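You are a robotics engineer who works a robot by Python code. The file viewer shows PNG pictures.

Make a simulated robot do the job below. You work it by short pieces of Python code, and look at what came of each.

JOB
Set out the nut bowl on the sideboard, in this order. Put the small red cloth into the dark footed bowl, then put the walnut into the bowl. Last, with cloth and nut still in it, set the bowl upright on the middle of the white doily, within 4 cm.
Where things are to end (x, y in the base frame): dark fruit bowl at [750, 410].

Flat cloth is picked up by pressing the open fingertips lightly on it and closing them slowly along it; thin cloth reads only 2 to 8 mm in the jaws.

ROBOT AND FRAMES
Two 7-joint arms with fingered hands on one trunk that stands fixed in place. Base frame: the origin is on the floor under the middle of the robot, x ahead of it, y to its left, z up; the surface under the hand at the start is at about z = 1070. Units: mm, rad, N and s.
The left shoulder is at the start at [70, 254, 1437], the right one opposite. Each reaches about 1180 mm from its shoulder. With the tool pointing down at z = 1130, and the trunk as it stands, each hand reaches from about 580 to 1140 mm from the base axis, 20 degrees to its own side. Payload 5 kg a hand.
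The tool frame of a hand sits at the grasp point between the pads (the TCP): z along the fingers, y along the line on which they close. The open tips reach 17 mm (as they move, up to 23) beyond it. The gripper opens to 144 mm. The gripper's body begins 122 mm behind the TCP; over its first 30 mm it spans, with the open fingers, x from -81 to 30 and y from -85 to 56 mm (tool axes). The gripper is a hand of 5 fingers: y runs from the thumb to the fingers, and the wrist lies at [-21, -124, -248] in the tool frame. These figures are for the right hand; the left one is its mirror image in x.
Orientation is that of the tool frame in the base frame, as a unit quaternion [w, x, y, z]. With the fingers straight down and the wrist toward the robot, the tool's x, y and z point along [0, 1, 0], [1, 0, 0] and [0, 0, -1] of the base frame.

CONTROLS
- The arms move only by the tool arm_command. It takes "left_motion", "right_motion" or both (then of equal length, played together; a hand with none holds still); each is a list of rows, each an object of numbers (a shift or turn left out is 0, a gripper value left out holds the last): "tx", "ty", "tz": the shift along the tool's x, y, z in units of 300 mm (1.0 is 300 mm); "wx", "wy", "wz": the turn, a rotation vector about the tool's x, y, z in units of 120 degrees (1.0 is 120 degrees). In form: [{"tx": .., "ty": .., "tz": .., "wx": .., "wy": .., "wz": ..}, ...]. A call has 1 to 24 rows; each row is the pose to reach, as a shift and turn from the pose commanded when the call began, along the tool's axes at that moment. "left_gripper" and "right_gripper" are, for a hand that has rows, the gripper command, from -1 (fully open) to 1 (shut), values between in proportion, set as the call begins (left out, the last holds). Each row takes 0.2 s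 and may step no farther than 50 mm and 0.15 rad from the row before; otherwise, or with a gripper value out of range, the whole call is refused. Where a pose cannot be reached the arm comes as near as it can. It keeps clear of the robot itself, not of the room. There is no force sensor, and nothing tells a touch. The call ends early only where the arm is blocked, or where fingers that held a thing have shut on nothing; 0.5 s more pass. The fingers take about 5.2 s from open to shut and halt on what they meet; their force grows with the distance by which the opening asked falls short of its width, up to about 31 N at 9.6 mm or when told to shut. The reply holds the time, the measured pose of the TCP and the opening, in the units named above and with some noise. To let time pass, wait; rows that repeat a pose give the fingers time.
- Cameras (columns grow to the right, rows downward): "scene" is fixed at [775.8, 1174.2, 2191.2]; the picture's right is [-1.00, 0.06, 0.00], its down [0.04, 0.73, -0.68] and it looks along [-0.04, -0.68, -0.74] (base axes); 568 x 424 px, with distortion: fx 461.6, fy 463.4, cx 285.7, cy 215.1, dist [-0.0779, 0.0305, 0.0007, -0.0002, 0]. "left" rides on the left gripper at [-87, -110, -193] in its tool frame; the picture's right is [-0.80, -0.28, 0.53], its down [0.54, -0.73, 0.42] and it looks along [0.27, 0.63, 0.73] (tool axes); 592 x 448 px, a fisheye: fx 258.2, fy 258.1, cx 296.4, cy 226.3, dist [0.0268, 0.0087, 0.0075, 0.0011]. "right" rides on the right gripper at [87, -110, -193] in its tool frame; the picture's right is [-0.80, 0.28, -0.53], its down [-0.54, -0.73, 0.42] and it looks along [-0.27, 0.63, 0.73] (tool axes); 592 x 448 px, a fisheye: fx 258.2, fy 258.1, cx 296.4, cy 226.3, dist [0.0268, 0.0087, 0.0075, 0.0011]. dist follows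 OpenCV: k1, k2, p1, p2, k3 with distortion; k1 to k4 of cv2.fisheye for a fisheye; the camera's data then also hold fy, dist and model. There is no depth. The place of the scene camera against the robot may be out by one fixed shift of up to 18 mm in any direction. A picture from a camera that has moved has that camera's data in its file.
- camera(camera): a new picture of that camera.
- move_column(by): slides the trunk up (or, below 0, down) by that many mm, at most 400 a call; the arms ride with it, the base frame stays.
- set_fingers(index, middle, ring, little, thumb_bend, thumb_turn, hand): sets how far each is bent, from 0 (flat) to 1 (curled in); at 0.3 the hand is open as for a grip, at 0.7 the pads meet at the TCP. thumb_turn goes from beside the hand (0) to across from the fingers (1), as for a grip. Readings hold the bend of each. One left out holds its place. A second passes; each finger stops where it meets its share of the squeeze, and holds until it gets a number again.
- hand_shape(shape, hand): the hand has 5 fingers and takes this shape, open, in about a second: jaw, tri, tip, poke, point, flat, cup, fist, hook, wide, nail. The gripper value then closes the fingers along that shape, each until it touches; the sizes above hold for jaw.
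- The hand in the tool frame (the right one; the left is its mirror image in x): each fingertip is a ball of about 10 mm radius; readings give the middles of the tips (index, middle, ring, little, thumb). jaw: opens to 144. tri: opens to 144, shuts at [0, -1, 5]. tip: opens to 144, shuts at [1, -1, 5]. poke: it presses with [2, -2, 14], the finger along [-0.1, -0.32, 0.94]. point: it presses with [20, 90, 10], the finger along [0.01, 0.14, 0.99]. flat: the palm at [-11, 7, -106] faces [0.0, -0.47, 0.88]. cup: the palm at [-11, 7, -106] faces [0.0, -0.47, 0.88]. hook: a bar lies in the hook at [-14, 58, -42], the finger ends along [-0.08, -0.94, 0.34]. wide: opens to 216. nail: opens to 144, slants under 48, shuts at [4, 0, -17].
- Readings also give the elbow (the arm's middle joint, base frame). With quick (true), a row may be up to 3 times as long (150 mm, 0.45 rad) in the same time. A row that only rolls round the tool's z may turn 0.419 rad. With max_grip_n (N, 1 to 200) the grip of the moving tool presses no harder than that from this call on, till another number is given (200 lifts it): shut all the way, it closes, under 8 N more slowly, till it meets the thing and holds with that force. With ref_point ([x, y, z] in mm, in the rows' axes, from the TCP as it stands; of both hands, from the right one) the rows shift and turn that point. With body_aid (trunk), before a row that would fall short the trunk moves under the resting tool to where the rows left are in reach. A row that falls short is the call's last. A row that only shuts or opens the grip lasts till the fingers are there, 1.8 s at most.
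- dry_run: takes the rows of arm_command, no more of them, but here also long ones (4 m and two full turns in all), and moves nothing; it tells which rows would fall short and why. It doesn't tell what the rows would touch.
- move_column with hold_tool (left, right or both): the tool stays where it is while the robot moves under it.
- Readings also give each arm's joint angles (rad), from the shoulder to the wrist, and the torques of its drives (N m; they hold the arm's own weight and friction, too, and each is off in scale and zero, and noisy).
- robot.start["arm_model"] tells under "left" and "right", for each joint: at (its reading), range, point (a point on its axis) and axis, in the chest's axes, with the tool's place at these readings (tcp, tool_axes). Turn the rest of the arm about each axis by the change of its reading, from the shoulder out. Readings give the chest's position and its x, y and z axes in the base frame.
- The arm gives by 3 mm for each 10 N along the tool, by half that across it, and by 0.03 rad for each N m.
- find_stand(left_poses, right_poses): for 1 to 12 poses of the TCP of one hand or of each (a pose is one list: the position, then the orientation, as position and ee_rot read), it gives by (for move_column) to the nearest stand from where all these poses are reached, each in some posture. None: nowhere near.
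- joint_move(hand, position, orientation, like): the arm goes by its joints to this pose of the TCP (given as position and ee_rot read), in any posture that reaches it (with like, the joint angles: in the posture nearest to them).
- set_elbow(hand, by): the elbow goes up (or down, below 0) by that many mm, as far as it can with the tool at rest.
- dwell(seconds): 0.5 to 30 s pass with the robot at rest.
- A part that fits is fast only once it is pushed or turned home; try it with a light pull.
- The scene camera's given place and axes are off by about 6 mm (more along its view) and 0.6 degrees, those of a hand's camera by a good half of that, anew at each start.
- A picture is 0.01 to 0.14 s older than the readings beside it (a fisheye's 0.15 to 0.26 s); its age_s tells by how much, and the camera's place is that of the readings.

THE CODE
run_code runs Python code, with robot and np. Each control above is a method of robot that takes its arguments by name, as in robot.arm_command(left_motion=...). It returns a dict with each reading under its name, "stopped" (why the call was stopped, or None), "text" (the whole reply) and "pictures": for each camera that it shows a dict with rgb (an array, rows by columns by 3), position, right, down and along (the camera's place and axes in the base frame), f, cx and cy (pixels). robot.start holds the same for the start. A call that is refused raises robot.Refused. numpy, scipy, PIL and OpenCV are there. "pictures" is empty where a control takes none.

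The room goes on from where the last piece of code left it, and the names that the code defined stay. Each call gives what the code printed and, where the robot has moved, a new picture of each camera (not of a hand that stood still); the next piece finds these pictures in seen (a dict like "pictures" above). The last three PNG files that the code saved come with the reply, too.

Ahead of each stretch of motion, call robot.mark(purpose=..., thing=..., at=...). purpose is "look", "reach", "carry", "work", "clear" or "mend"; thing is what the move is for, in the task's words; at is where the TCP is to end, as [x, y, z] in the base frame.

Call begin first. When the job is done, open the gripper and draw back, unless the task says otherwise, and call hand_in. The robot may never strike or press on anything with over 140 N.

Request:
begin()

```text
The code runs in /workdir/runs/start0.
clock: 0.0
left_position: [621.5, 557.3, 1490.2]
left_ee_rot: [-0.001, 0.707, 0.707, -0.001]
left_gripper_width: 143.5
left_shape: jaw
left_bend: [0.3, 0.3, 0.3, 0.3, 0.3, 0.97]
left_fingertips: [[-9.6, 81.4, 4.7], [15.9, 82.1, 6.4], [39.2, 82.5, 0.6], [60.7, 80.6, -25.7], [-0.6, -83.0, 3.1]]
left_joint angles: [1.171, 1.19, -0.278, 1.819, 1.302, -1.906, 0.351]
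left_joint torques: [27.26, 12.53, 11.97, 0.14, -0.26, 2.11, 0.19]
left_elbow: [253.8, 683.6, 1397.3]
right_position: [832.3, -45.4, 1502.9]
right_ee_rot: [0.0, 0.707, 0.707, -0.001]
right_gripper_width: 143.7
right_shape: jaw
right_bend: [0.3, 0.3, 0.3, 0.3, 0.3, 0.97]
right_fingertips: [[9.0, 80.8, 5.3], [-16.0, 81.6, 6.4], [-38.6, 83.0, -0.1], [-60.8, 79.1, -26.9], [0.2, -82.9, 3.5]]
right_joint angles: [1.515, 0.182, -0.686, 1.422, 0.682, -1.998, 0.707]
right_joint torques: [49.36, 0.32, 9.02, 3.39, -1.58, 1.72, -0.12]
right_elbow: [536.5, -316.2, 1436.8]
trunk travel left (down, up): [-534.0, 406.0]
chest position: [7.4, 3.6, 1435.8]
chest axes: [[1.0, -0.0002, -0.0058], [0.0002, 1.0, -0.0024], [0.0058, 0.0024, 1.0]]
at 0 s; pictures: scene, right, left
```

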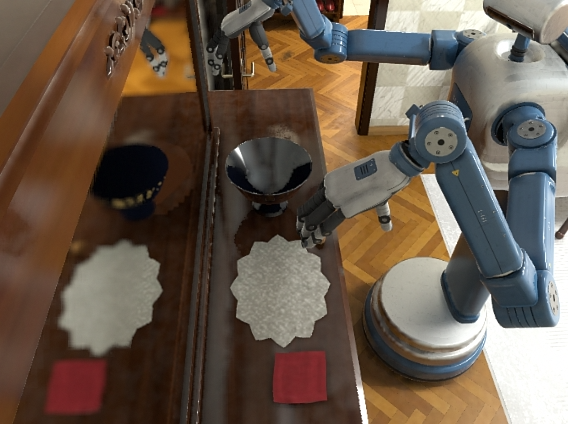

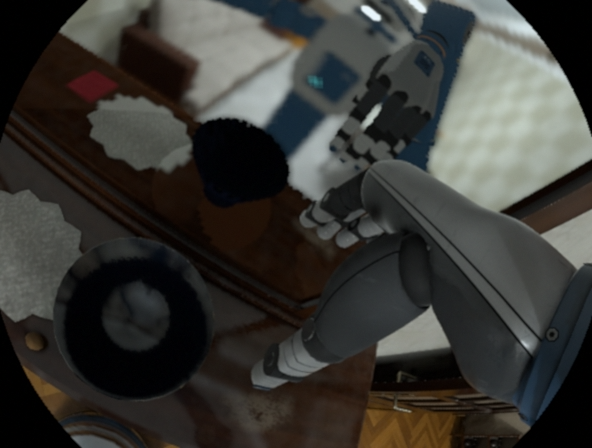

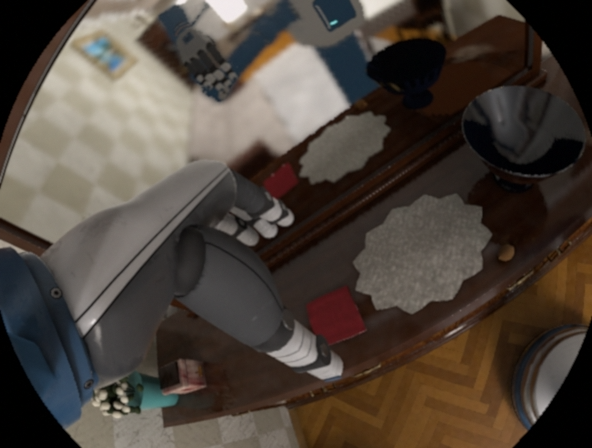

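```python
import cv2, json
from PIL import Image
S=robot.start
for k,v in S.items():
    if k not in('pictures','text'): print(k,v)
for n,p in S['pictures'].items():
    print(n,{k:v for k,v in p.items() if k!='rgb'})
    Image.fromarray(p['rgb']).resize((p['rgb'].shape[1]*3,p['rgb'].shape[0]*3),Image.BICUBIC).save(f'{n}0.png')
```

```text
stopped None
clock 0.0
left_position [621.5, 557.3, 1490.2]
left_ee_rot [-0.001, 0.707, 0.707, -0.001]
left_gripper_width 143.5
left_shape jaw
left_bend [0.3, 0.3, 0.3, 0.3, 0.3, 0.97]
left_fingertips [[-9.6, 81.4, 4.7], [15.9, 82.1, 6.4], [39.2, 82.5, 0.6], [60.7, 80.6, -25.7], [-0.6, -83.0, 3.1]]
left_joint angles [1.171, 1.19, -0.278, 1.819, 1.302, -1.906, 0.351]
left_joint torques [27.26, 12.53, 11.97, 0.14, -0.26, 2.11, 0.19]
left_elbow [253.8, 683.6, 1397.3]
right_position [832.3, -45.4, 1502.9]
right_ee_rot [0.0, 0.707, 0.707, -0.001]
right_gripper_width 143.7
right_shape jaw
right_bend [0.3, 0.3, 0.3, 0.3, 0.3, 0.97]
right_fingertips [[9.0, 80.8, 5.3], [-16.0, 81.6, 6.4], [-38.6, 83.0, -0.1], [-60.8, 79.1, -26.9], [0.2, -82.9, 3.5]]
right_joint angles [1.515, 0.182, -0.686, 1.422, 0.682, -1.998, 0.707]
right_joint torques [49.36, 0.32, 9.02, 3.39, -1.58, 1.72, -0.12]
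right_elbow [536.5, -316.2, 1436.8]
trunk travel left (down, up) [-534.0, 406.0]
chest position [7.4, 3.6, 1435.8]
chest axes [[1.0, -0.0002, -0.0058], [0.0002, 1.0, -0.0024], [0.0058, 0.0024, 1.0]]
arm_model {'left': {'at': [1.17129, 1.18979, -0.27751, 1.81811, 1.30202, -1.90677, 0.35099], 'range': [[-1.15192, 2.96706], [-0.40143, 2.56563], [-2.56563, 2.56563], [0.03491, 2.51327], [-2.86234, 2.86234], [-2.00713, 2.00713], [-3.00197, 3.00197]], 'point': [[61.6, 168.2, 1.2], [61.6, 250.2, 1.4], [109.8, 380.6, -18.3], [243.5, 681.2, -36.5], [329.8, 666.6, 76.2], [477.0, 570.3, 311.4], [510.6, 570.5, 267.8]], 'axis': [[0.0, -1.0, -0.0024], [0.3836, -0.0022, 0.9235], [-0.3434, -0.9286, 0.1404], [0.7194, -0.3562, -0.5963], [-0.5013, 0.328, -0.8007], [-0.2724, -0.9382, -0.2137], [-0.6101, -0.0033, 0.7923]], 'slides': [False, False, False, False, False, False, False], 'tcp': [603.9, 550.0, 64.4], 'tool_axes': [[0.0001, 1.0, 0.0042], [0.9999, -0.0001, 0.0104], [0.0104, 0.0042, -0.9999]]}, 'right': {'at': [1.51564, 0.18134, -0.68626, 1.42227, 0.68173, -1.9977, 0.70599], 'range': [[-1.15192, 2.96706], [-0.40143, 2.56563], [-2.56563, 2.56563], [0.03491, 2.51327], [-2.86234, 2.86234], [-2.00713, 2.00713], [-3.00197, 3.00197]], 'point': [[61.6, -175.2, 0.4], [61.6, -257.2, 0.2], [199.5, -282.5, -6.7], [526.7, -319.7, 4.3], [601.0, -247.9, 102.7], [688.0, -75.2, 323.8], [721.5, -75.0, 280.3]], 'axis': [[0.0, -1.0, -0.0024], [-0.0493, 0.0024, -0.9988], [0.9824, -0.1802, -0.049], [-0.108, -0.7625, 0.6379], [0.296, 0.5879, 0.7528], [0.5142, -0.7623, 0.3931], [0.6102, 0.003, -0.7923]], 'slides': [False, False, False, False, False, False, False], 'tcp': [814.9, -53.0, 77.0], 'tool_axes': [[-0.0002, 1.0, 0.0036], [0.9999, 0.0001, 0.0105], [0.0105, 0.0036, -0.9999]]}}
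scene {'position': array([ 775.8, 1174.2, 2191.2]), 'right': array([-0.9984,  0.0568,  0.    ]), 'down': array([ 0.0418,  0.7342, -0.6776]), 'along': array([-0.0385, -0.6765, -0.7354]), 'f': 461.6, 'cx': 285.7, 'cy': 215.1, 'fy': 463.4, 'dist': array([-0.0779,  0.0305,  0.0007, -0.0002,  0.    ]), 'model': 'radial', 'age_s': 0.035}
right {'position': array([ 723.7,   39.9, 1697.3]), 'right': array([ 0.2854, -0.7945,  0.5361]), 'down': array([-0.7251, -0.5447, -0.4212]), 'along': array([ 0.6266, -0.2684, -0.7316]), 'f': 258.2, 'cx': 296.4, 'cy': 226.3, 'fy': 258.1, 'dist': array([0.0268, 0.0087, 0.0075, 0.0011]), 'model': 'fisheye', 'age_s': 0.168}
left {'position': array([ 510.5,  469.6, 1684.5]), 'right': array([-0.284 , -0.7976, -0.532 ]), 'down': array([-0.7262,  0.5412, -0.4238]), 'along': array([ 0.626,  0.266, -0.733]), 'f': 258.2, 'cx': 296.4, 'cy': 226.3, 'fy': 258.1, 'dist': array([0.0268, 0.0087, 0.0075, 0.0011]), 'model': 'fisheye', 'age_s': 0.173}
at 0 s; pictures: scene0.png, right0.png, left0.png
```

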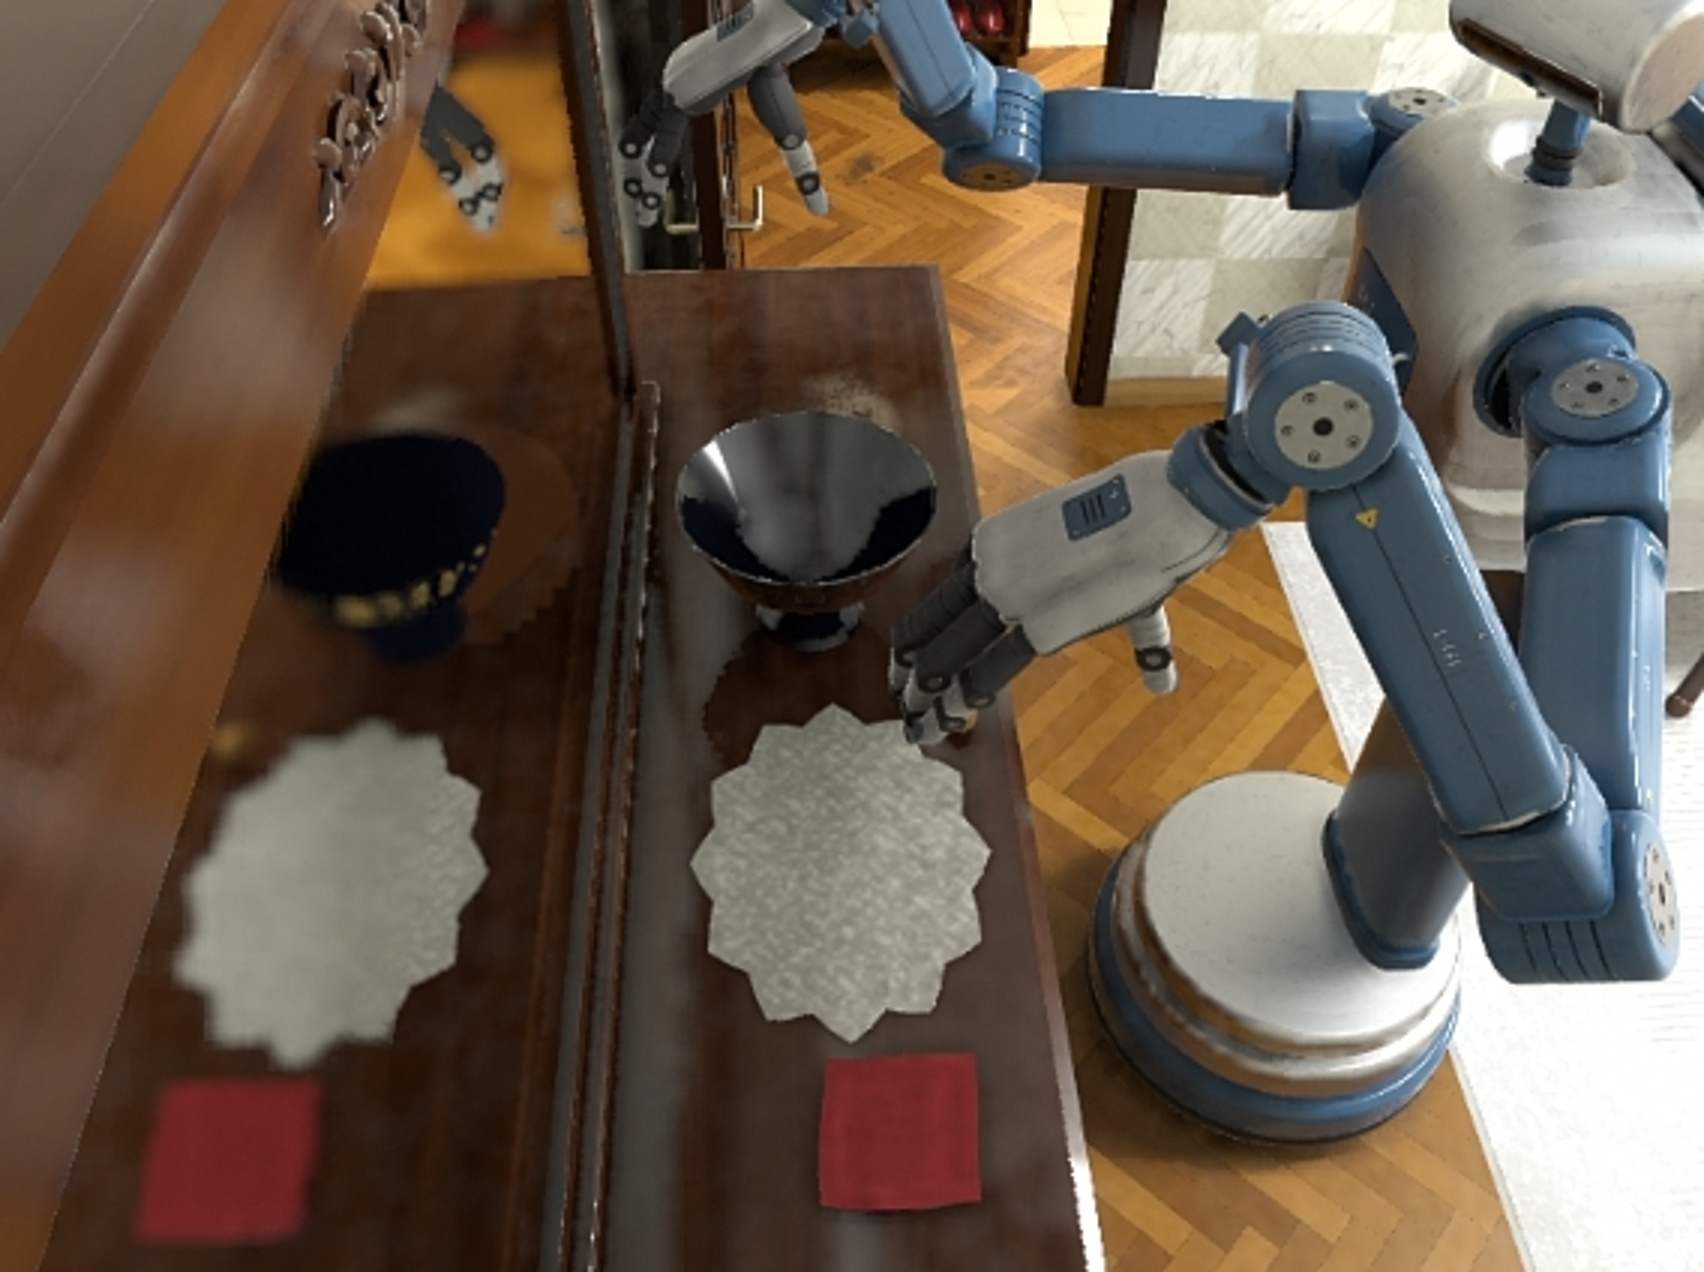

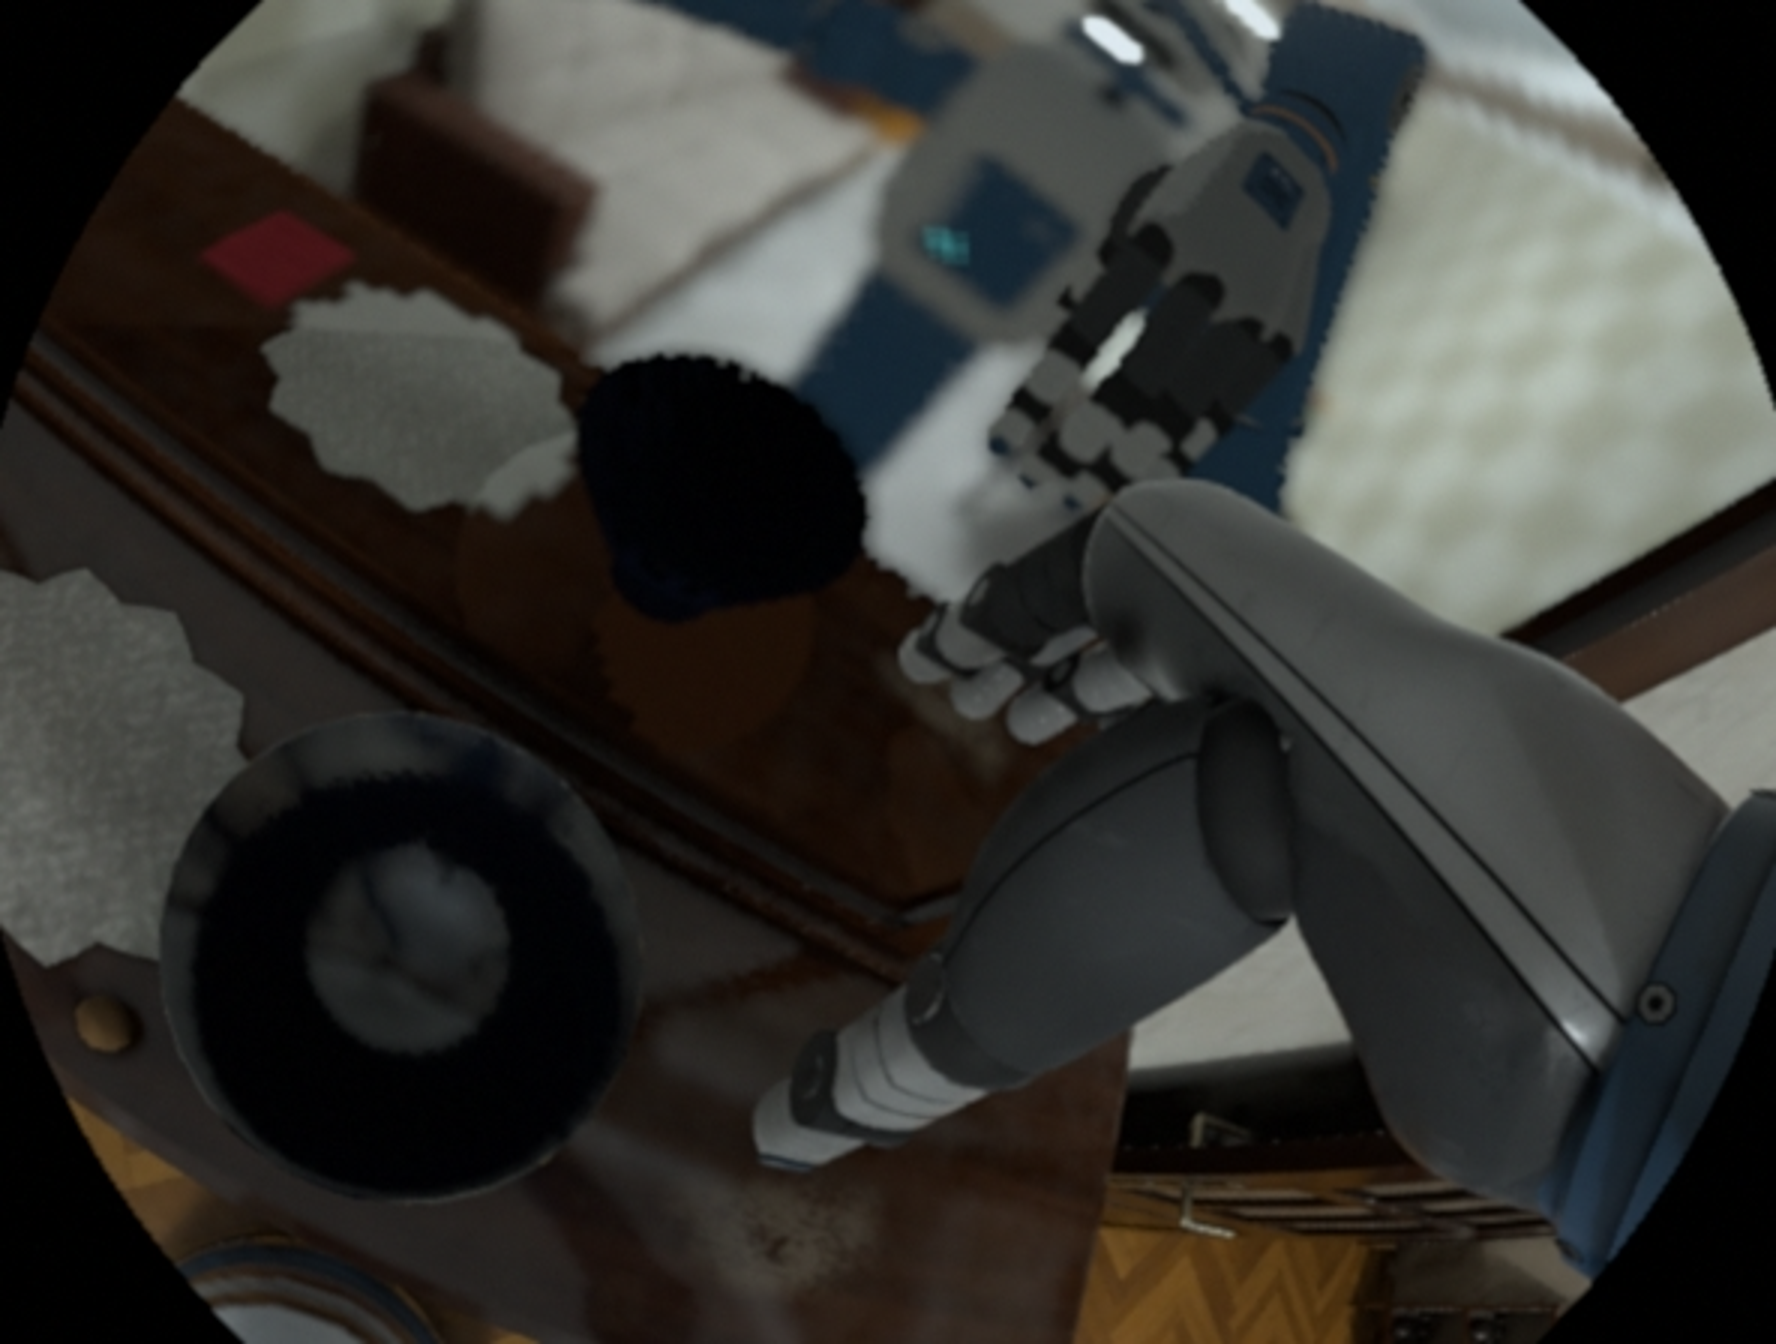

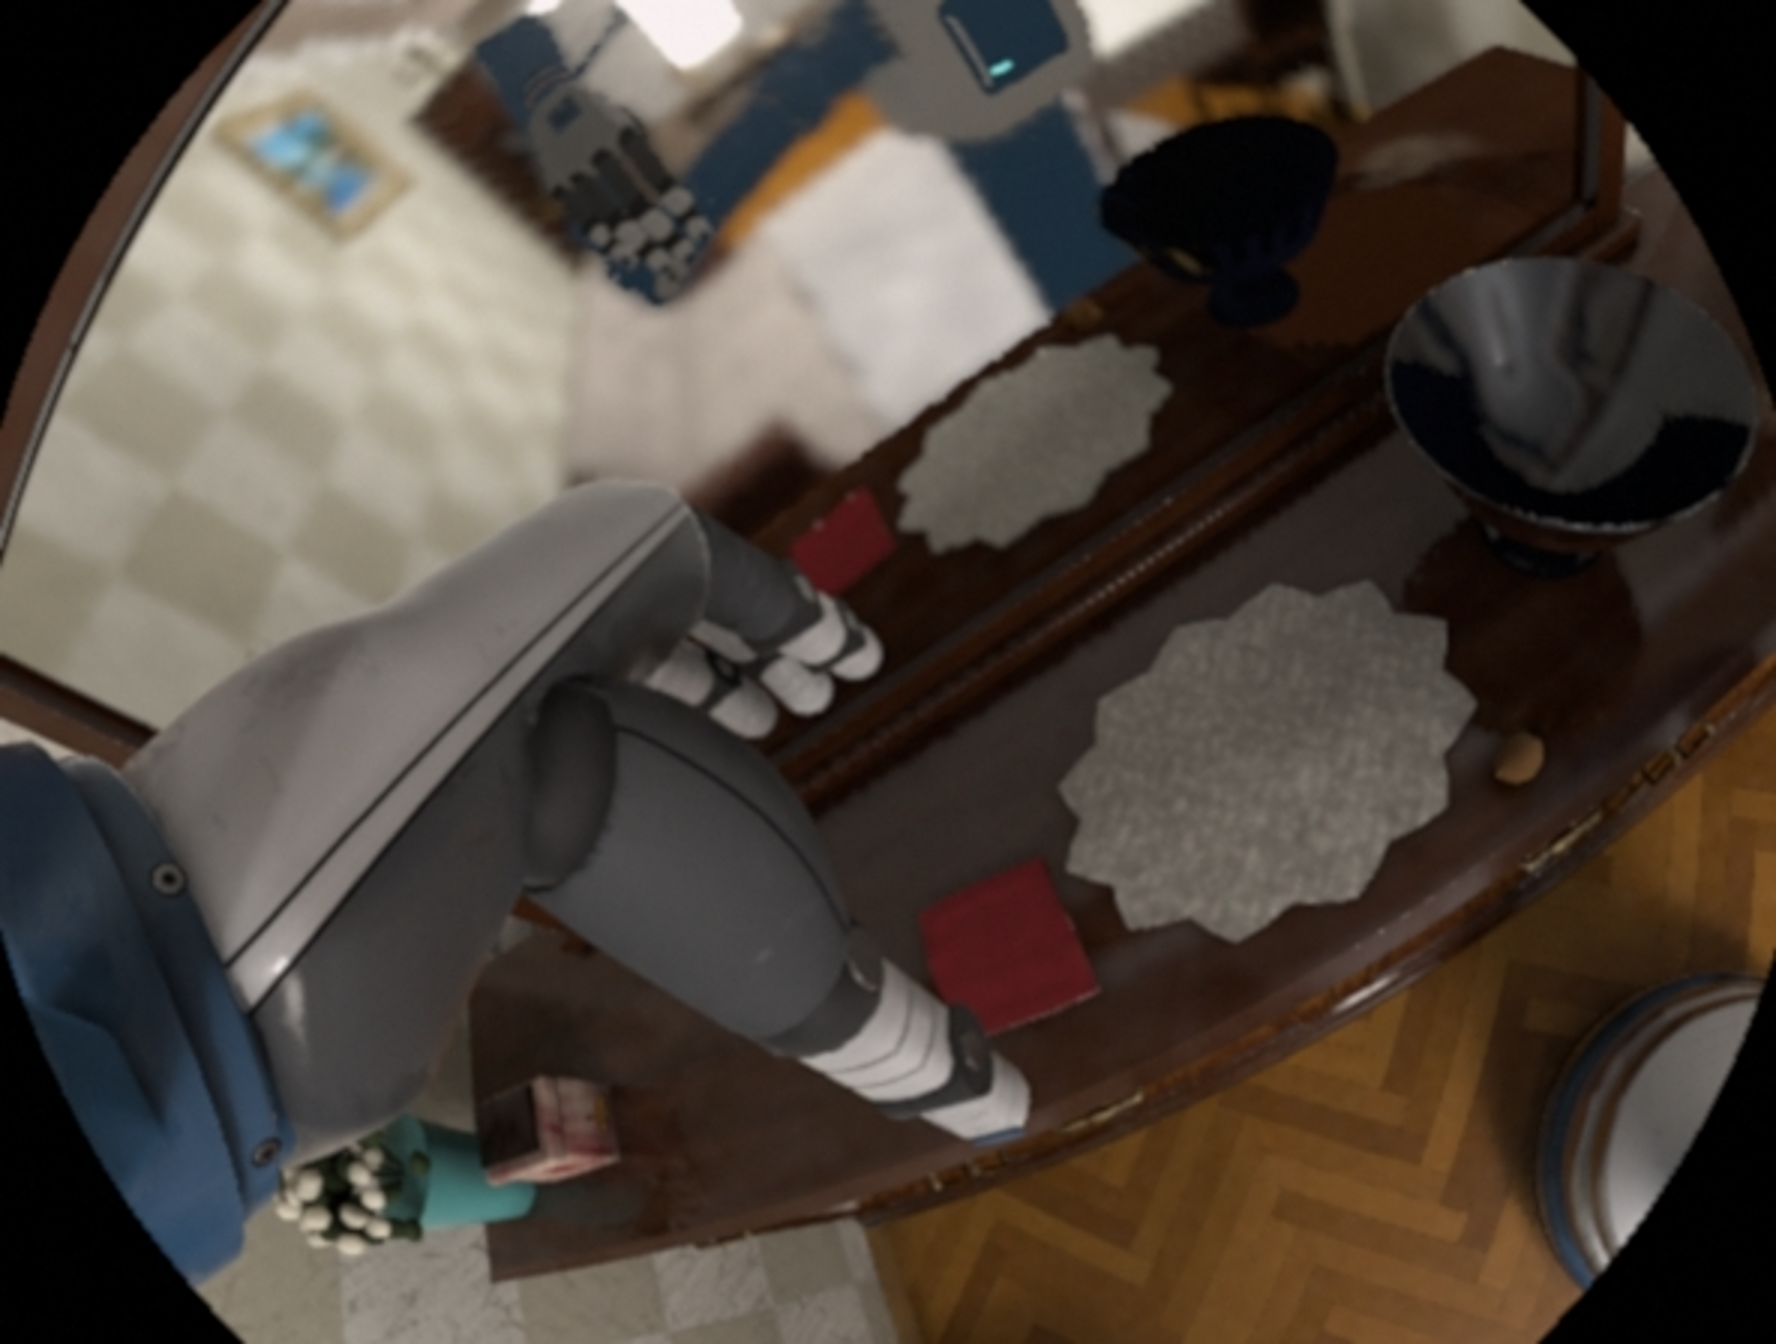

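```python
from scipy.spatial.transform import Rotation as Ro, Slerp
from scipy.optimize import least_squares
np.set_printoptions(precision=1,suppress=True,linewidth=160)
def Km(p): return np.array([[p['f'],0,p['cx']],[0,p['fy'],p['cy']],[0,0,1.]])
def Rc(p): return np.array([p['right'],p['down'],p['along']]).T
def ray(p,uv):
    uv=np.array(uv,float).reshape(-1,1,2)
    if p['model']=='fisheye':
        m=(uv[:,0]-[p['cx'],p['cy']])/[p['f'],p['fy']]; td=np.linalg.norm(m,axis=1); th=td.copy(); k=p['dist']
        for i in range(30): th=td/(1+k[0]*th**2+k[1]*th**4+k[2]*th**6+k[3]*th**8)
        d=np.c_[m/np.maximum(td,1e-9)[:,None]*np.sin(th)[:,None],np.cos(th)]
    else:
        n=cv2.undistortPoints(uv,Km(p),np.array(p['dist']))[:,0]; d=np.c_[n,np.ones(len(n))]
    d=d@Rc(p).T; d/=np.linalg.norm(d,axis=1)[:,None]
    return d
def proj(p,X):
    X=np.array(X,float).reshape(-1,3); c=(X-p['position'])@Rc(p)
    if p['model']=='fisheye':
        r=np.hypot(c[:,0],c[:,1]); th=np.arctan2(r,c[:,2]); k=p['dist']
        td=th*(1+k[0]*th**2+k[1]*th**4+k[2]*th**6+k[3]*th**8)
        return c[:,:2]/np.maximum(r,1e-9)[:,None]*td[:,None]*[p['f'],p['fy']]+[p['cx'],p['cy']]
    return cv2.projectPoints(c.reshape(-1,1,3),np.zeros(3),np.zeros(3),Km(p),np.array(p['dist']))[0][:,0]
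def onz(p,uv,z):
    d=ray(p,uv); return p['position']+d*((z-p['position'][2])/d[:,2])[:,None]
def tri(*obs):
    A=np.zeros((3,3));b=np.zeros(3);L=[]
    for p,uv in obs:
        d=ray(p,uv)[0];M=np.eye(3)-np.outer(d,d);A+=M;b+=M@p['position'];L.append((M,p['position']))
    X=np.linalg.solve(A,b); return X,np.array([np.linalg.norm(M@(X-o)) for M,o in L])
def u3(*a): return (np.array(a,float)+0.5)/3-0.5
P0=S['pictures'];sc,pr,pl=P0['scene'],P0['right'],P0['left']
print('cloth')
for a,b in [((826,1060),(1041,858)),((976,1053),(1099,991)),((820,1206),(919,914))]:
    print(tri((sc,u3(*a)),(pl,u3(*b))),onz(sc,u3(*a),1072),onz(pl,u3(*b),1072))
print(onz(sc,u3(981,1201),1072))
print('doily')
for a,b in [((835,703),(1446,620)),((851,1042),(1064,870)),((991,853),(1357,899)),((691,864),(1176,627))]:
    print(tri((sc,u3(*a)),(pl,u3(*b))),onz(sc,u3(*a),1071),onz(pl,u3(*b),1071))
print('nut',tri((pr,u3(105,1023)),(pl,u3(1519,759))))
print('edge',onz(sc,u3((936,266),(1030,800),(1105,1268)),1070))
print('back',onz(sc,u3((660,400),(630,900),(607,1268)),1070))
def crop(p,c,h,s,name,gam=1.0):
    x,y=int(c[0]),int(c[1]); im=Image.fromarray((255*(p['rgb']/255.)**gam).astype(np.uint8)).crop((x-h,y-h,x+h,y+h)).resize((2*h*s,2*h*s),Image.BICUBIC)
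    if name: im.save(name)
    return im
crop(sc,(269,178),55,10,'a.png',0.6);crop(pl,(520,140),70,8,'b.png',0.55);crop(pl,(408,75),55,10,'c.png',0.45)
```

```text
cloth
(array([ 772.6,  624.2, 1064.5]), array([0., 0.])) [[ 772.6  627.9 1072. ]] [[ 769.4  622.3 1072. ]]
(array([ 642.1,  625.3, 1065.3]), array([1., 1.])) [[ 642.  629. 1072.]] [[ 641.5  623.2 1072. ]]
(array([ 782.8,  752.1, 1065.2]), array([0., 0.])) [[ 782.7  754.6 1072. ]] [[ 779.7  749.1 1072. ]]
[[ 652.3  758.2 1072. ]]
doily
(array([ 747.7,  224.4, 1074.6]), array([2.3, 2.3])) [[ 746.2  223.6 1071. ]] [[ 751.   221.1 1071. ]]
(array([ 750.4,  609.6, 1067.3]), array([0.5, 0.5])) [[ 750.   611.7 1071. ]] [[ 749.4  608.5 1071. ]]
(array([ 604. ,  413.7, 1060.5]), array([2., 2.])) [[ 603.9  421.9 1071. ]] [[ 604.2  413.7 1071. ]]
(array([ 895. ,  415.8, 1068.8]), array([1., 1.])) [[ 894.1  418.2 1071. ]] [[ 894.5  415.4 1071. ]]
nut (array([ 616.7,  247.9, 1075.6]), array([5.4, 5.4]))
edge [[ 558.1 -614.3 1070. ]
 [ 557.1  360.6 1070. ]
 [ 560.3  816.8 1070. ]]
back [[ 953.6 -312.6 1070. ]
 [ 951.   455.  1070. ]
 [ 952.6  794.5 1070. ]]
at 0 s; pictures: a.png, b.png, c.png
```

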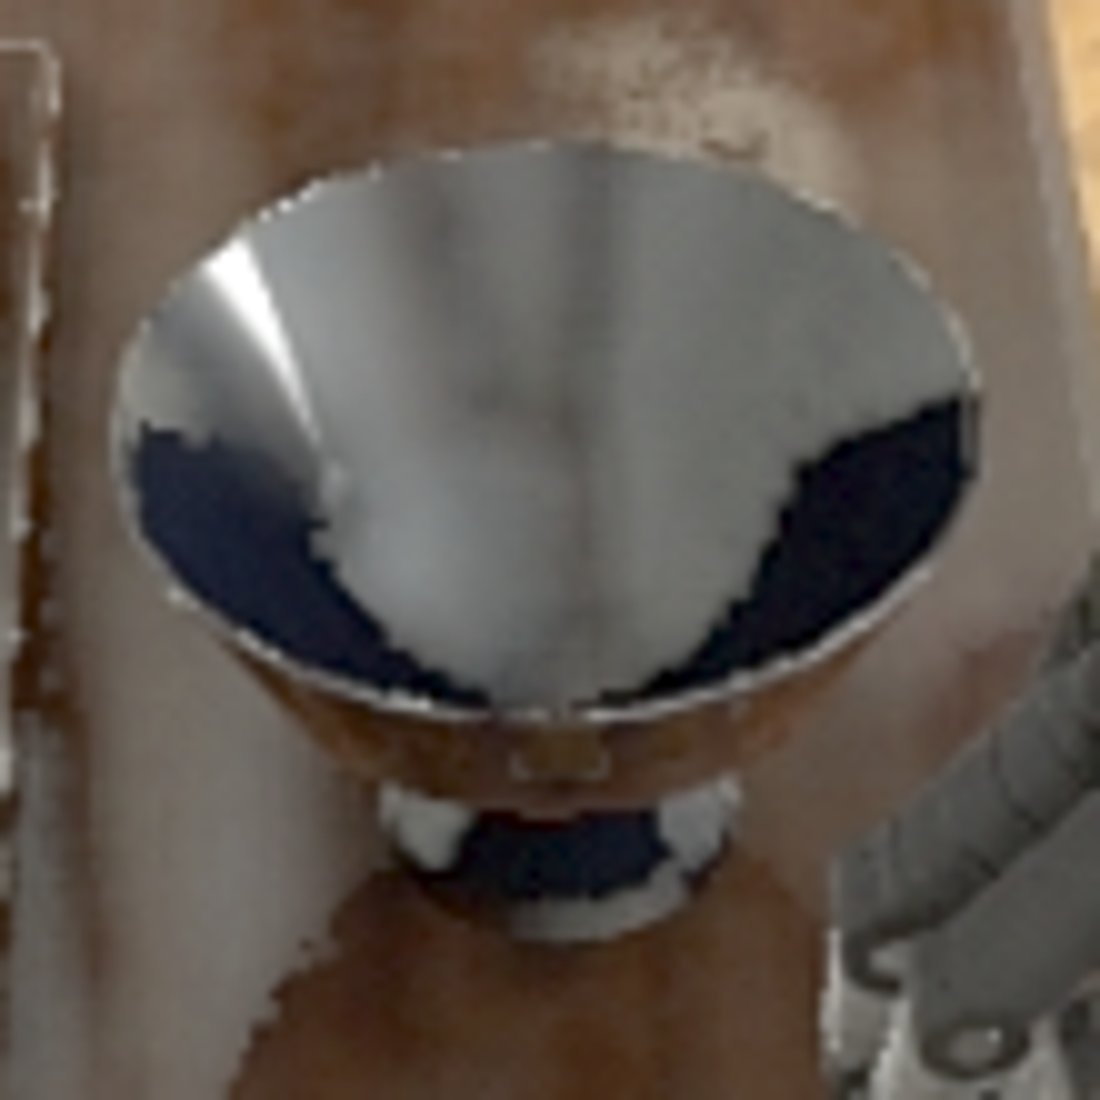

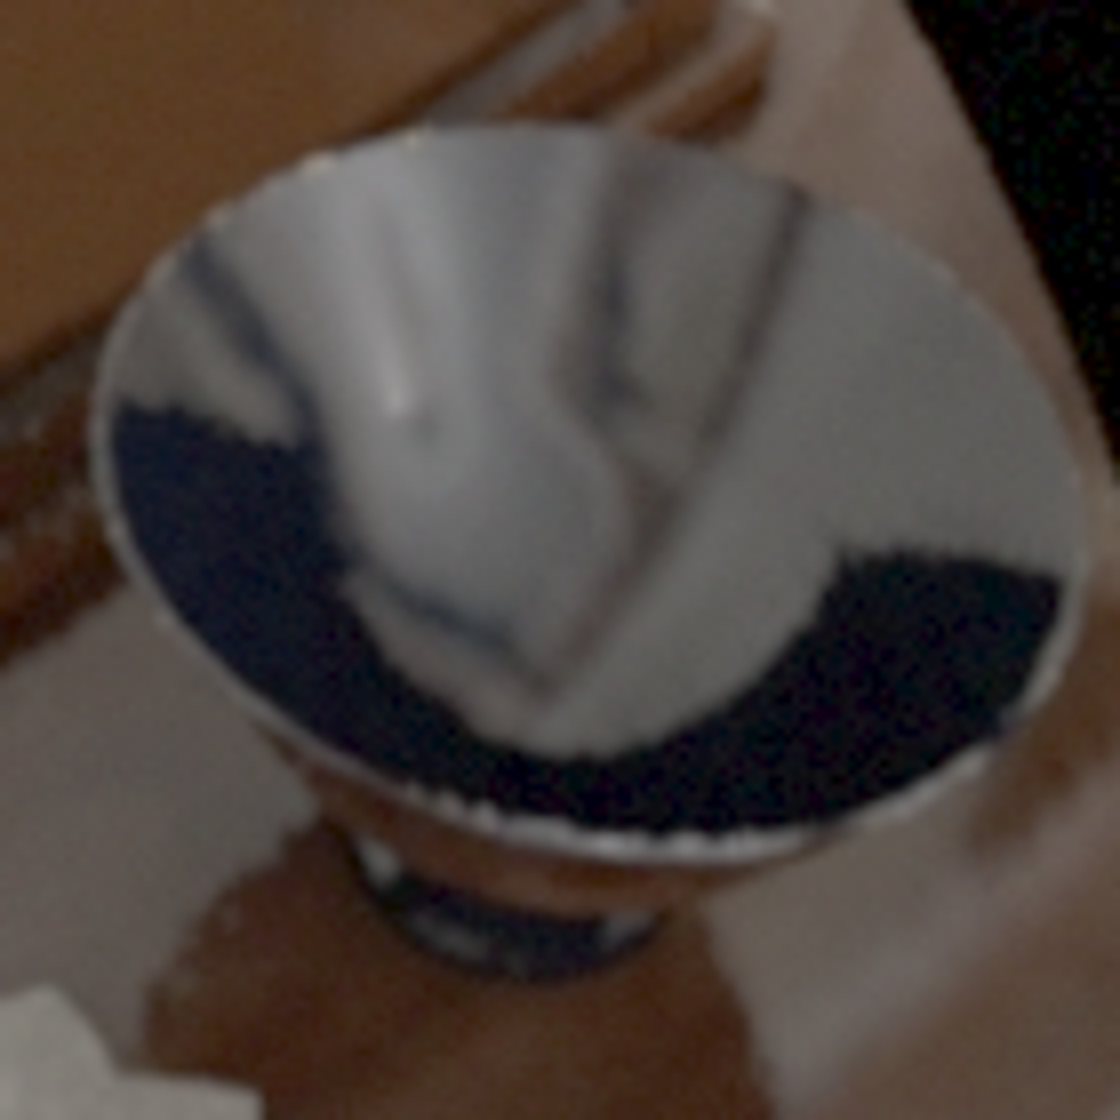

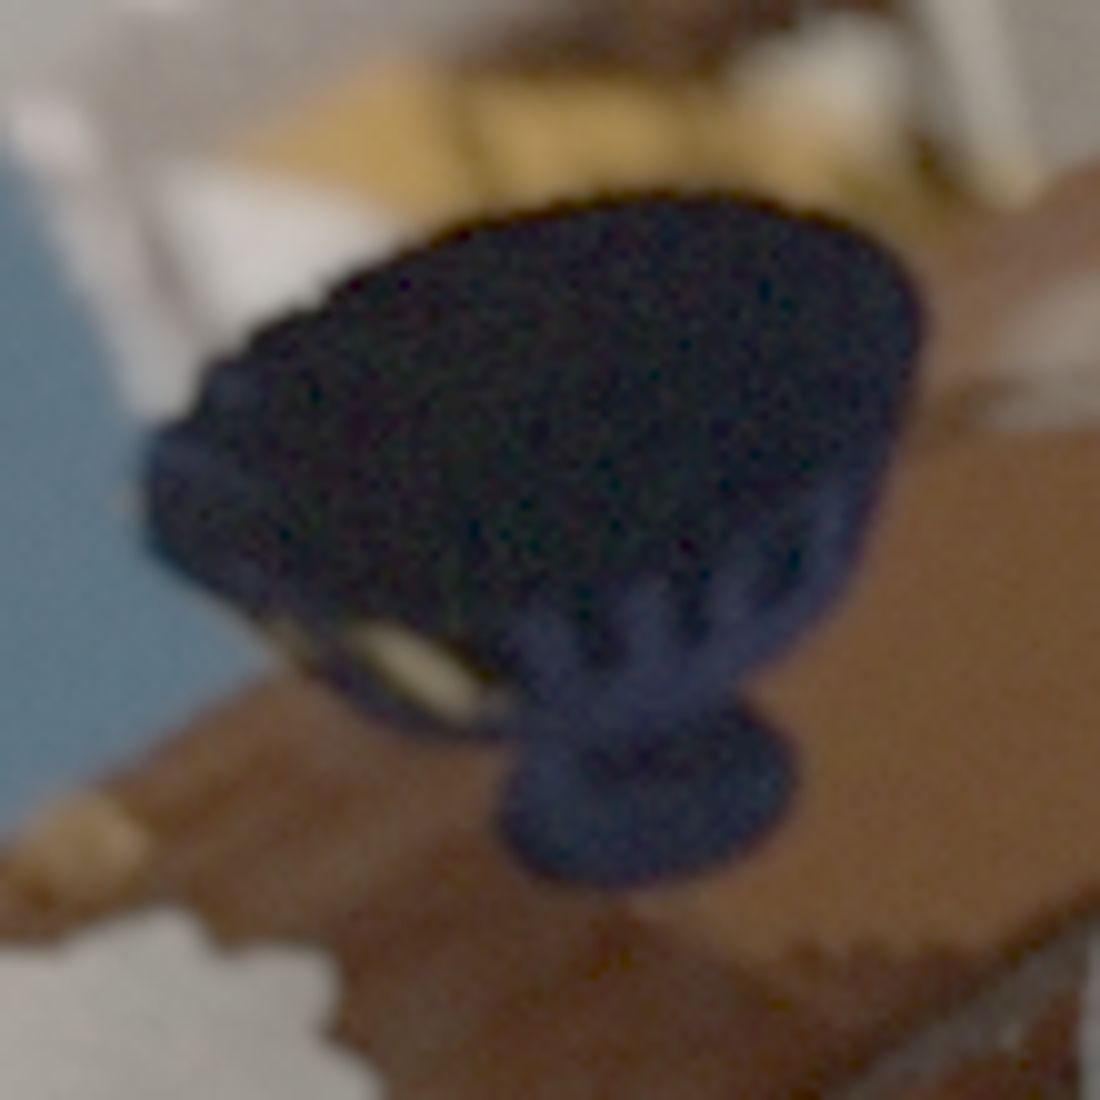

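```python
def uc(c,h,s,pts): return (np.array(pts,float)+0.5)/s-0.5+[int(c[0])-h,int(c[1])-h]
rim_s=uc((269,178),55,10,[(113,420),(150,315),(290,198),(440,153),(600,143),(760,172),(910,260),(978,385),(960,500),(880,610),(740,692),(560,722),(400,706),(250,647),(150,545)])
rim_l=uc((520,140),70,8,[(90,440),(130,300),(220,215),(320,160),(500,120),(700,145),(850,215),(990,310),(1085,500),(1065,650),(990,760),(820,845),(700,865),(520,838),(350,780),(170,620)])
rim_r=u3((160,960),(200,810),(290,738),(410,711),(530,750),(610,840),(641,970),(615,1085),(540,1165),(410,1203),(290,1170),(195,1080))
def res(q):
    out=[]
    for p,r in((sc,rim_s),(pl,rim_l),(pr,rim_r)):
        X=onz(p,r,q[2]); out+=list(np.hypot(X[:,0]-q[0],X[:,1]-q[1])-q[3])
    return np.array(out)
f=least_squares(res,[770,60,1230,130]);print(f.x,f.fun)
for p,r in((sc,rim_s),(pl,rim_l),(pr,rim_r)):
  for z in (f.x[2]-10,f.x[2],f.x[2]+10):
    X=onz(p,r,z);g=least_squares(lambda q:np.hypot(X[:,0]-q[0],X[:,1]-q[1])-q[2],[770,60,130]);print(z.round(),g.x,np.std(g.fun).round(2))
ft_s=uc((269,178),55,10,[(380,810),(405,870),(470,920),(560,942),(650,925),(715,870),(742,800)])
ft_l=uc((520,140),70,8,[(345,860),(380,915),(450,965),(540,985),(620,965),(665,915)])
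for p,r in((sc,ft_s),(pl,ft_l)):
    X=onz(p,r,1070);g=least_squares(lambda q:np.hypot(X[:,0]-q[0],X[:,1]-q[1])-q[2],[770,60,60]);print('foot',g.x,np.std(g.fun))
print('doily r vs l')
for a,b in [((48,966),(1476,705)),((243,694),(1370,580)),((180,613),(1273,583))]:
    print(onz(pr,u3(*a),1070),onz(pl,u3(*b),1070))
print(onz(pr,u3(105,1023),1085),onz(pl,u3(1519,759),1085))
crop(pl,(506,253),20,20,'a.png',0.6);crop(pr,(35,341),20,20,'b.png',0.55);crop(pr,(240,165),60,9,'c.png',0.4)
```

```text
[ 770.1   78.  1239.3  136.7] [-3.  -1.8 -0.2 -1.4 -0.3  1.9  2.5  1.2 -0.7  0.7  2.5  0.7 -1.  -2.1 -4.7  6.3  6.1  3.1  2.9  3.3 -0.9 -7.3 -4.3 -6.3 -6.6 -4.4 -2.7 -0.5 -1.   2.5  1.9
 -0.6 -1.1 -5.4 -3.8 -0.9 -0.4  1.1  6.   6.8  6.1  3.6  2.1]
1229.0 [767.8  66.3 137.8] 1.21
1239.0 [767.8  77.9 136.3] 1.19
1249.0 [767.9  89.4 134.9] 1.18
1229.0 [780.7  72.9 139.4] 1.46
1239.0 [774.8  81.6 136.3] 1.43
1249.0 [768.8  90.4 133.2] 1.4
1229.0 [767.7  75.  140.6] 1.11
1239.0 [766.7  74.2 137.6] 1.09
1249.0 [765.8  73.5 134.6] 1.06
foot [767.7  85.5  60.7] 1.0633286860690037
foot [771.4  86.8  58.5] 0.5956447019664651
doily r vs l
[[ 618.3  305.3 1070. ]] [[ 677.7  248.9 1070. ]]
[[ 870.3  309.5 1070. ]] [[ 823.   248.2 1070. ]]
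[[ 890.6  402.5 1070. ]] [[ 876.4  318.7 1070. ]]
[[ 613.6  242.3 1085. ]] [[ 619.8  253.8 1085. ]]
at 0 s; pictures: a.png, b.png, c.png
```

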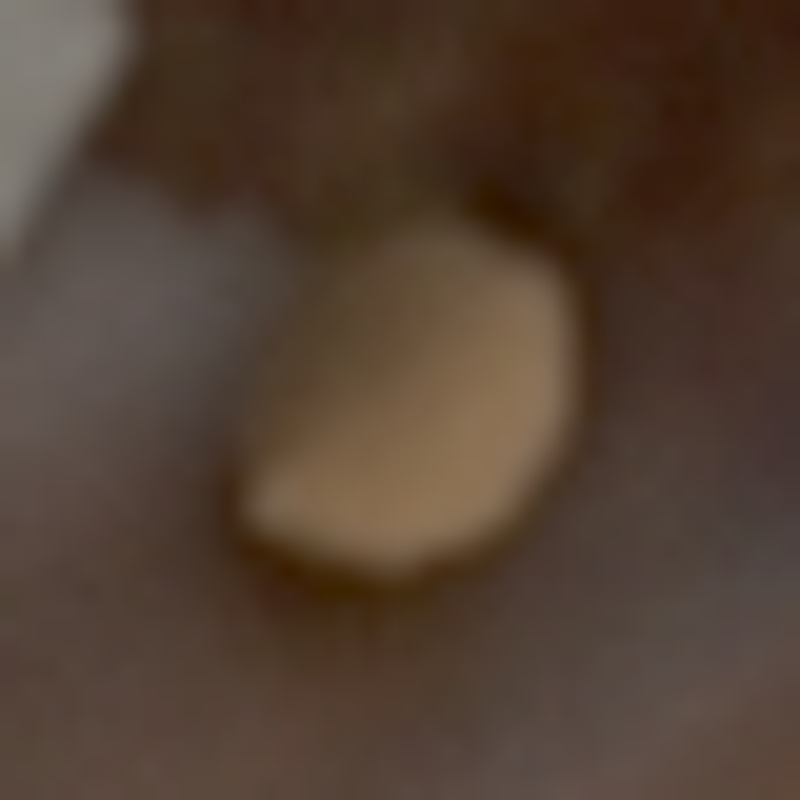

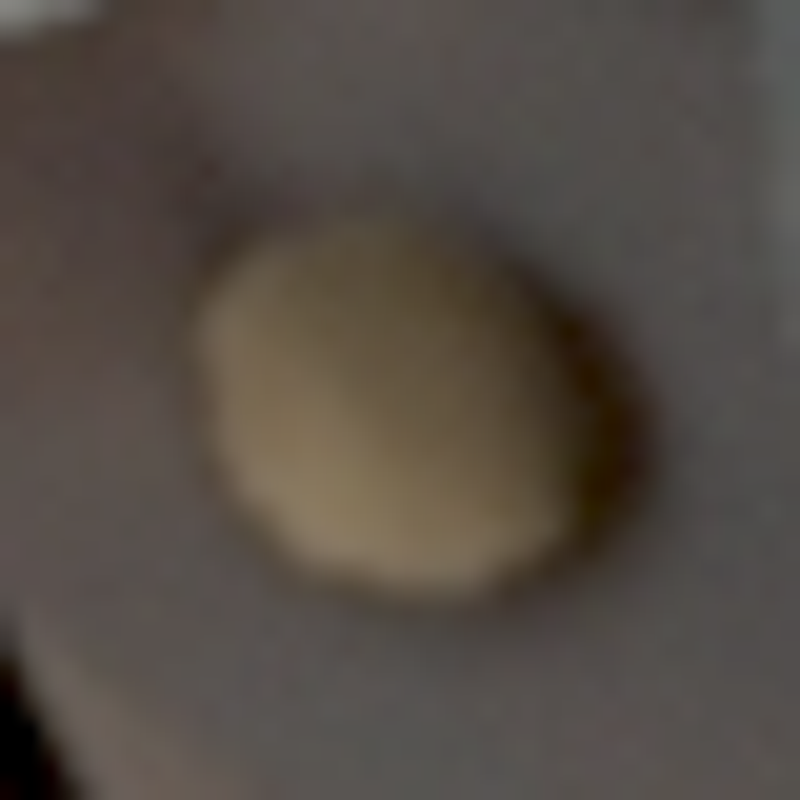

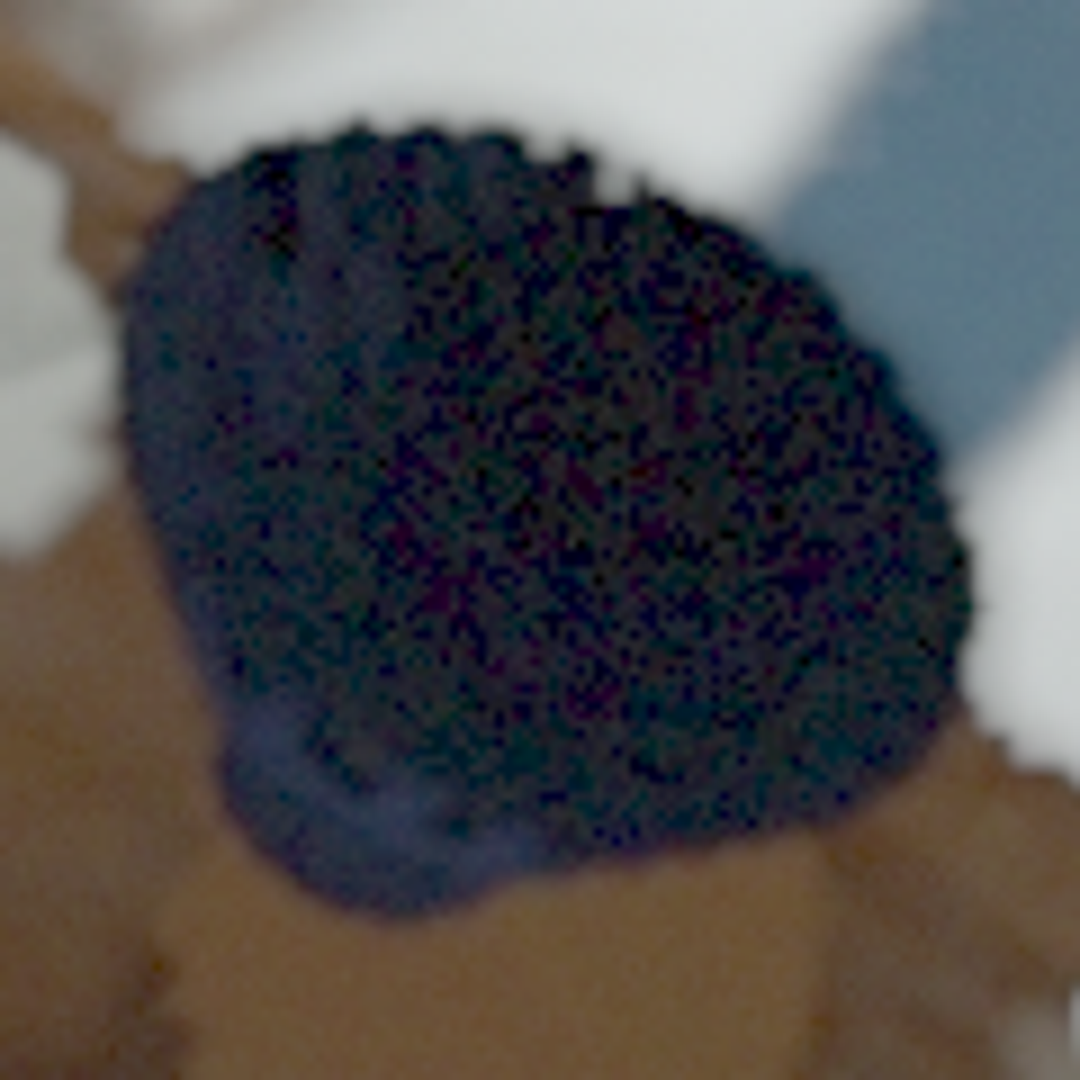

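```python
def avg(cam,n=6):
    L=[robot.camera(camera=cam)['pictures'][cam] for i in range(n)]
    p=dict(L[-1]); p['rgb']=np.mean([l['rgb'] for l in L],0)
    for k in('position','right','down','along'): p[k]=np.mean([l[k] for l in L],0)
    return p
A0={c:avg(c) for c in('scene','left','right')}
for c in A0: print(c,A0[c]['position'],A0[c]['along']*1000)
def mir(p,xm):
    q=dict(p);M=np.array([-1,1,1.]);q['position']=p['position']*M+[2*xm,0,0]
    for k in('right','down','along'): q[k]=p[k]*M
    return q
# mirror plane from cloth corners
print(onz(sc,u3((320,1080),(165,1078),(298,1240),(134,1241)),1066))
print(onz(pl,u3((895,543),(864,487),(792,548)),1066))
print(onz(pr,u3((355,258),(285,208),(201,256)),1066))
print('nut L',onz(pl,uc((506,253),20,20,[(245,515),(560,260),(290,310),(520,510)]),1081))
print('nut R',onz(pr,uc((35,341),20,20,[(195,310),(570,530),(260,530),(490,265)]),1081))
```

```text
scene [ 775.8 1174.2 2191.2] [ -38.5 -676.5 -735.4]
left [ 510.5  469.6 1684.5] [ 626.  266. -733.]
right [ 723.7   39.9 1697.3] [ 626.6 -268.4 -731.6]
[[1213.3  622.5 1066. ]
 [1351.6  615.2 1066. ]
 [1204.7  760.6 1066. ]
 [1339.4  756.7 1066. ]]
[[1216.2  623.5 1066. ]
 [1346.4  628.6 1066. ]
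 [1334.6  757.3 1066. ]]
[[1334.1  618.5 1066. ]
 [1339.2  754.1 1066. ]
 [1206.1  747.2 1066. ]]
nut L [[ 621.4  276.1 1081. ]
 [ 623.2  227.2 1081. ]
 [ 637.4  257.  1081. ]
 [ 603.1  249.6 1081. ]]
nut R [[ 607.6  267.8 1081. ]
 [ 612.5  221.5 1081. ]
 [ 593.4  249.6 1081. ]
 [ 630.   243.5 1081. ]]
at 0 s; pictures: none, as the robot has not moved
```

```python
XM=992
def overlay(p,c,h,s,rings,ctr,gam=0.5,pp=None):
    im=np.array(crop(p,c,h,s,None,gam)); a=np.linspace(0,2*np.pi,90)
    for r,z in rings:
        X=np.c_[ctr[0]+r*np.cos(a),ctr[1]+r*np.sin(a),np.full(90,z)]
        uv=(proj(pp or p,X)-[int(c[0])-h,int(c[1])-h]+0.5)*s-0.5
        cv2.polylines(im,[uv.round().astype(np.int32)],True,(0,255,0),1,cv2.LINE_AA)
    return im
rings=[(137,1238),(118,1200),(95,1160),(60,1130),(25,1115),(60,1070)]
B=np.array([769,78.])
a=overlay(A0['scene'],(269,178),55,7,rings,B)
b=overlay(A0['scene'],(130,180),55,7,rings,B,pp=mir(A0['scene'],XM))
c=overlay(A0['left'],(408,75),55,7,rings,B,0.45,pp=mir(A0['left'],XM))
d=overlay(A0['right'],(240,165),55,7,rings,B,0.4,pp=mir(A0['right'],XM))
Image.fromarray(np.vstack([np.hstack([a,b]),np.hstack([c,d])])).save('a.png')
```

```text
at 0 s; pictures: a.png
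```

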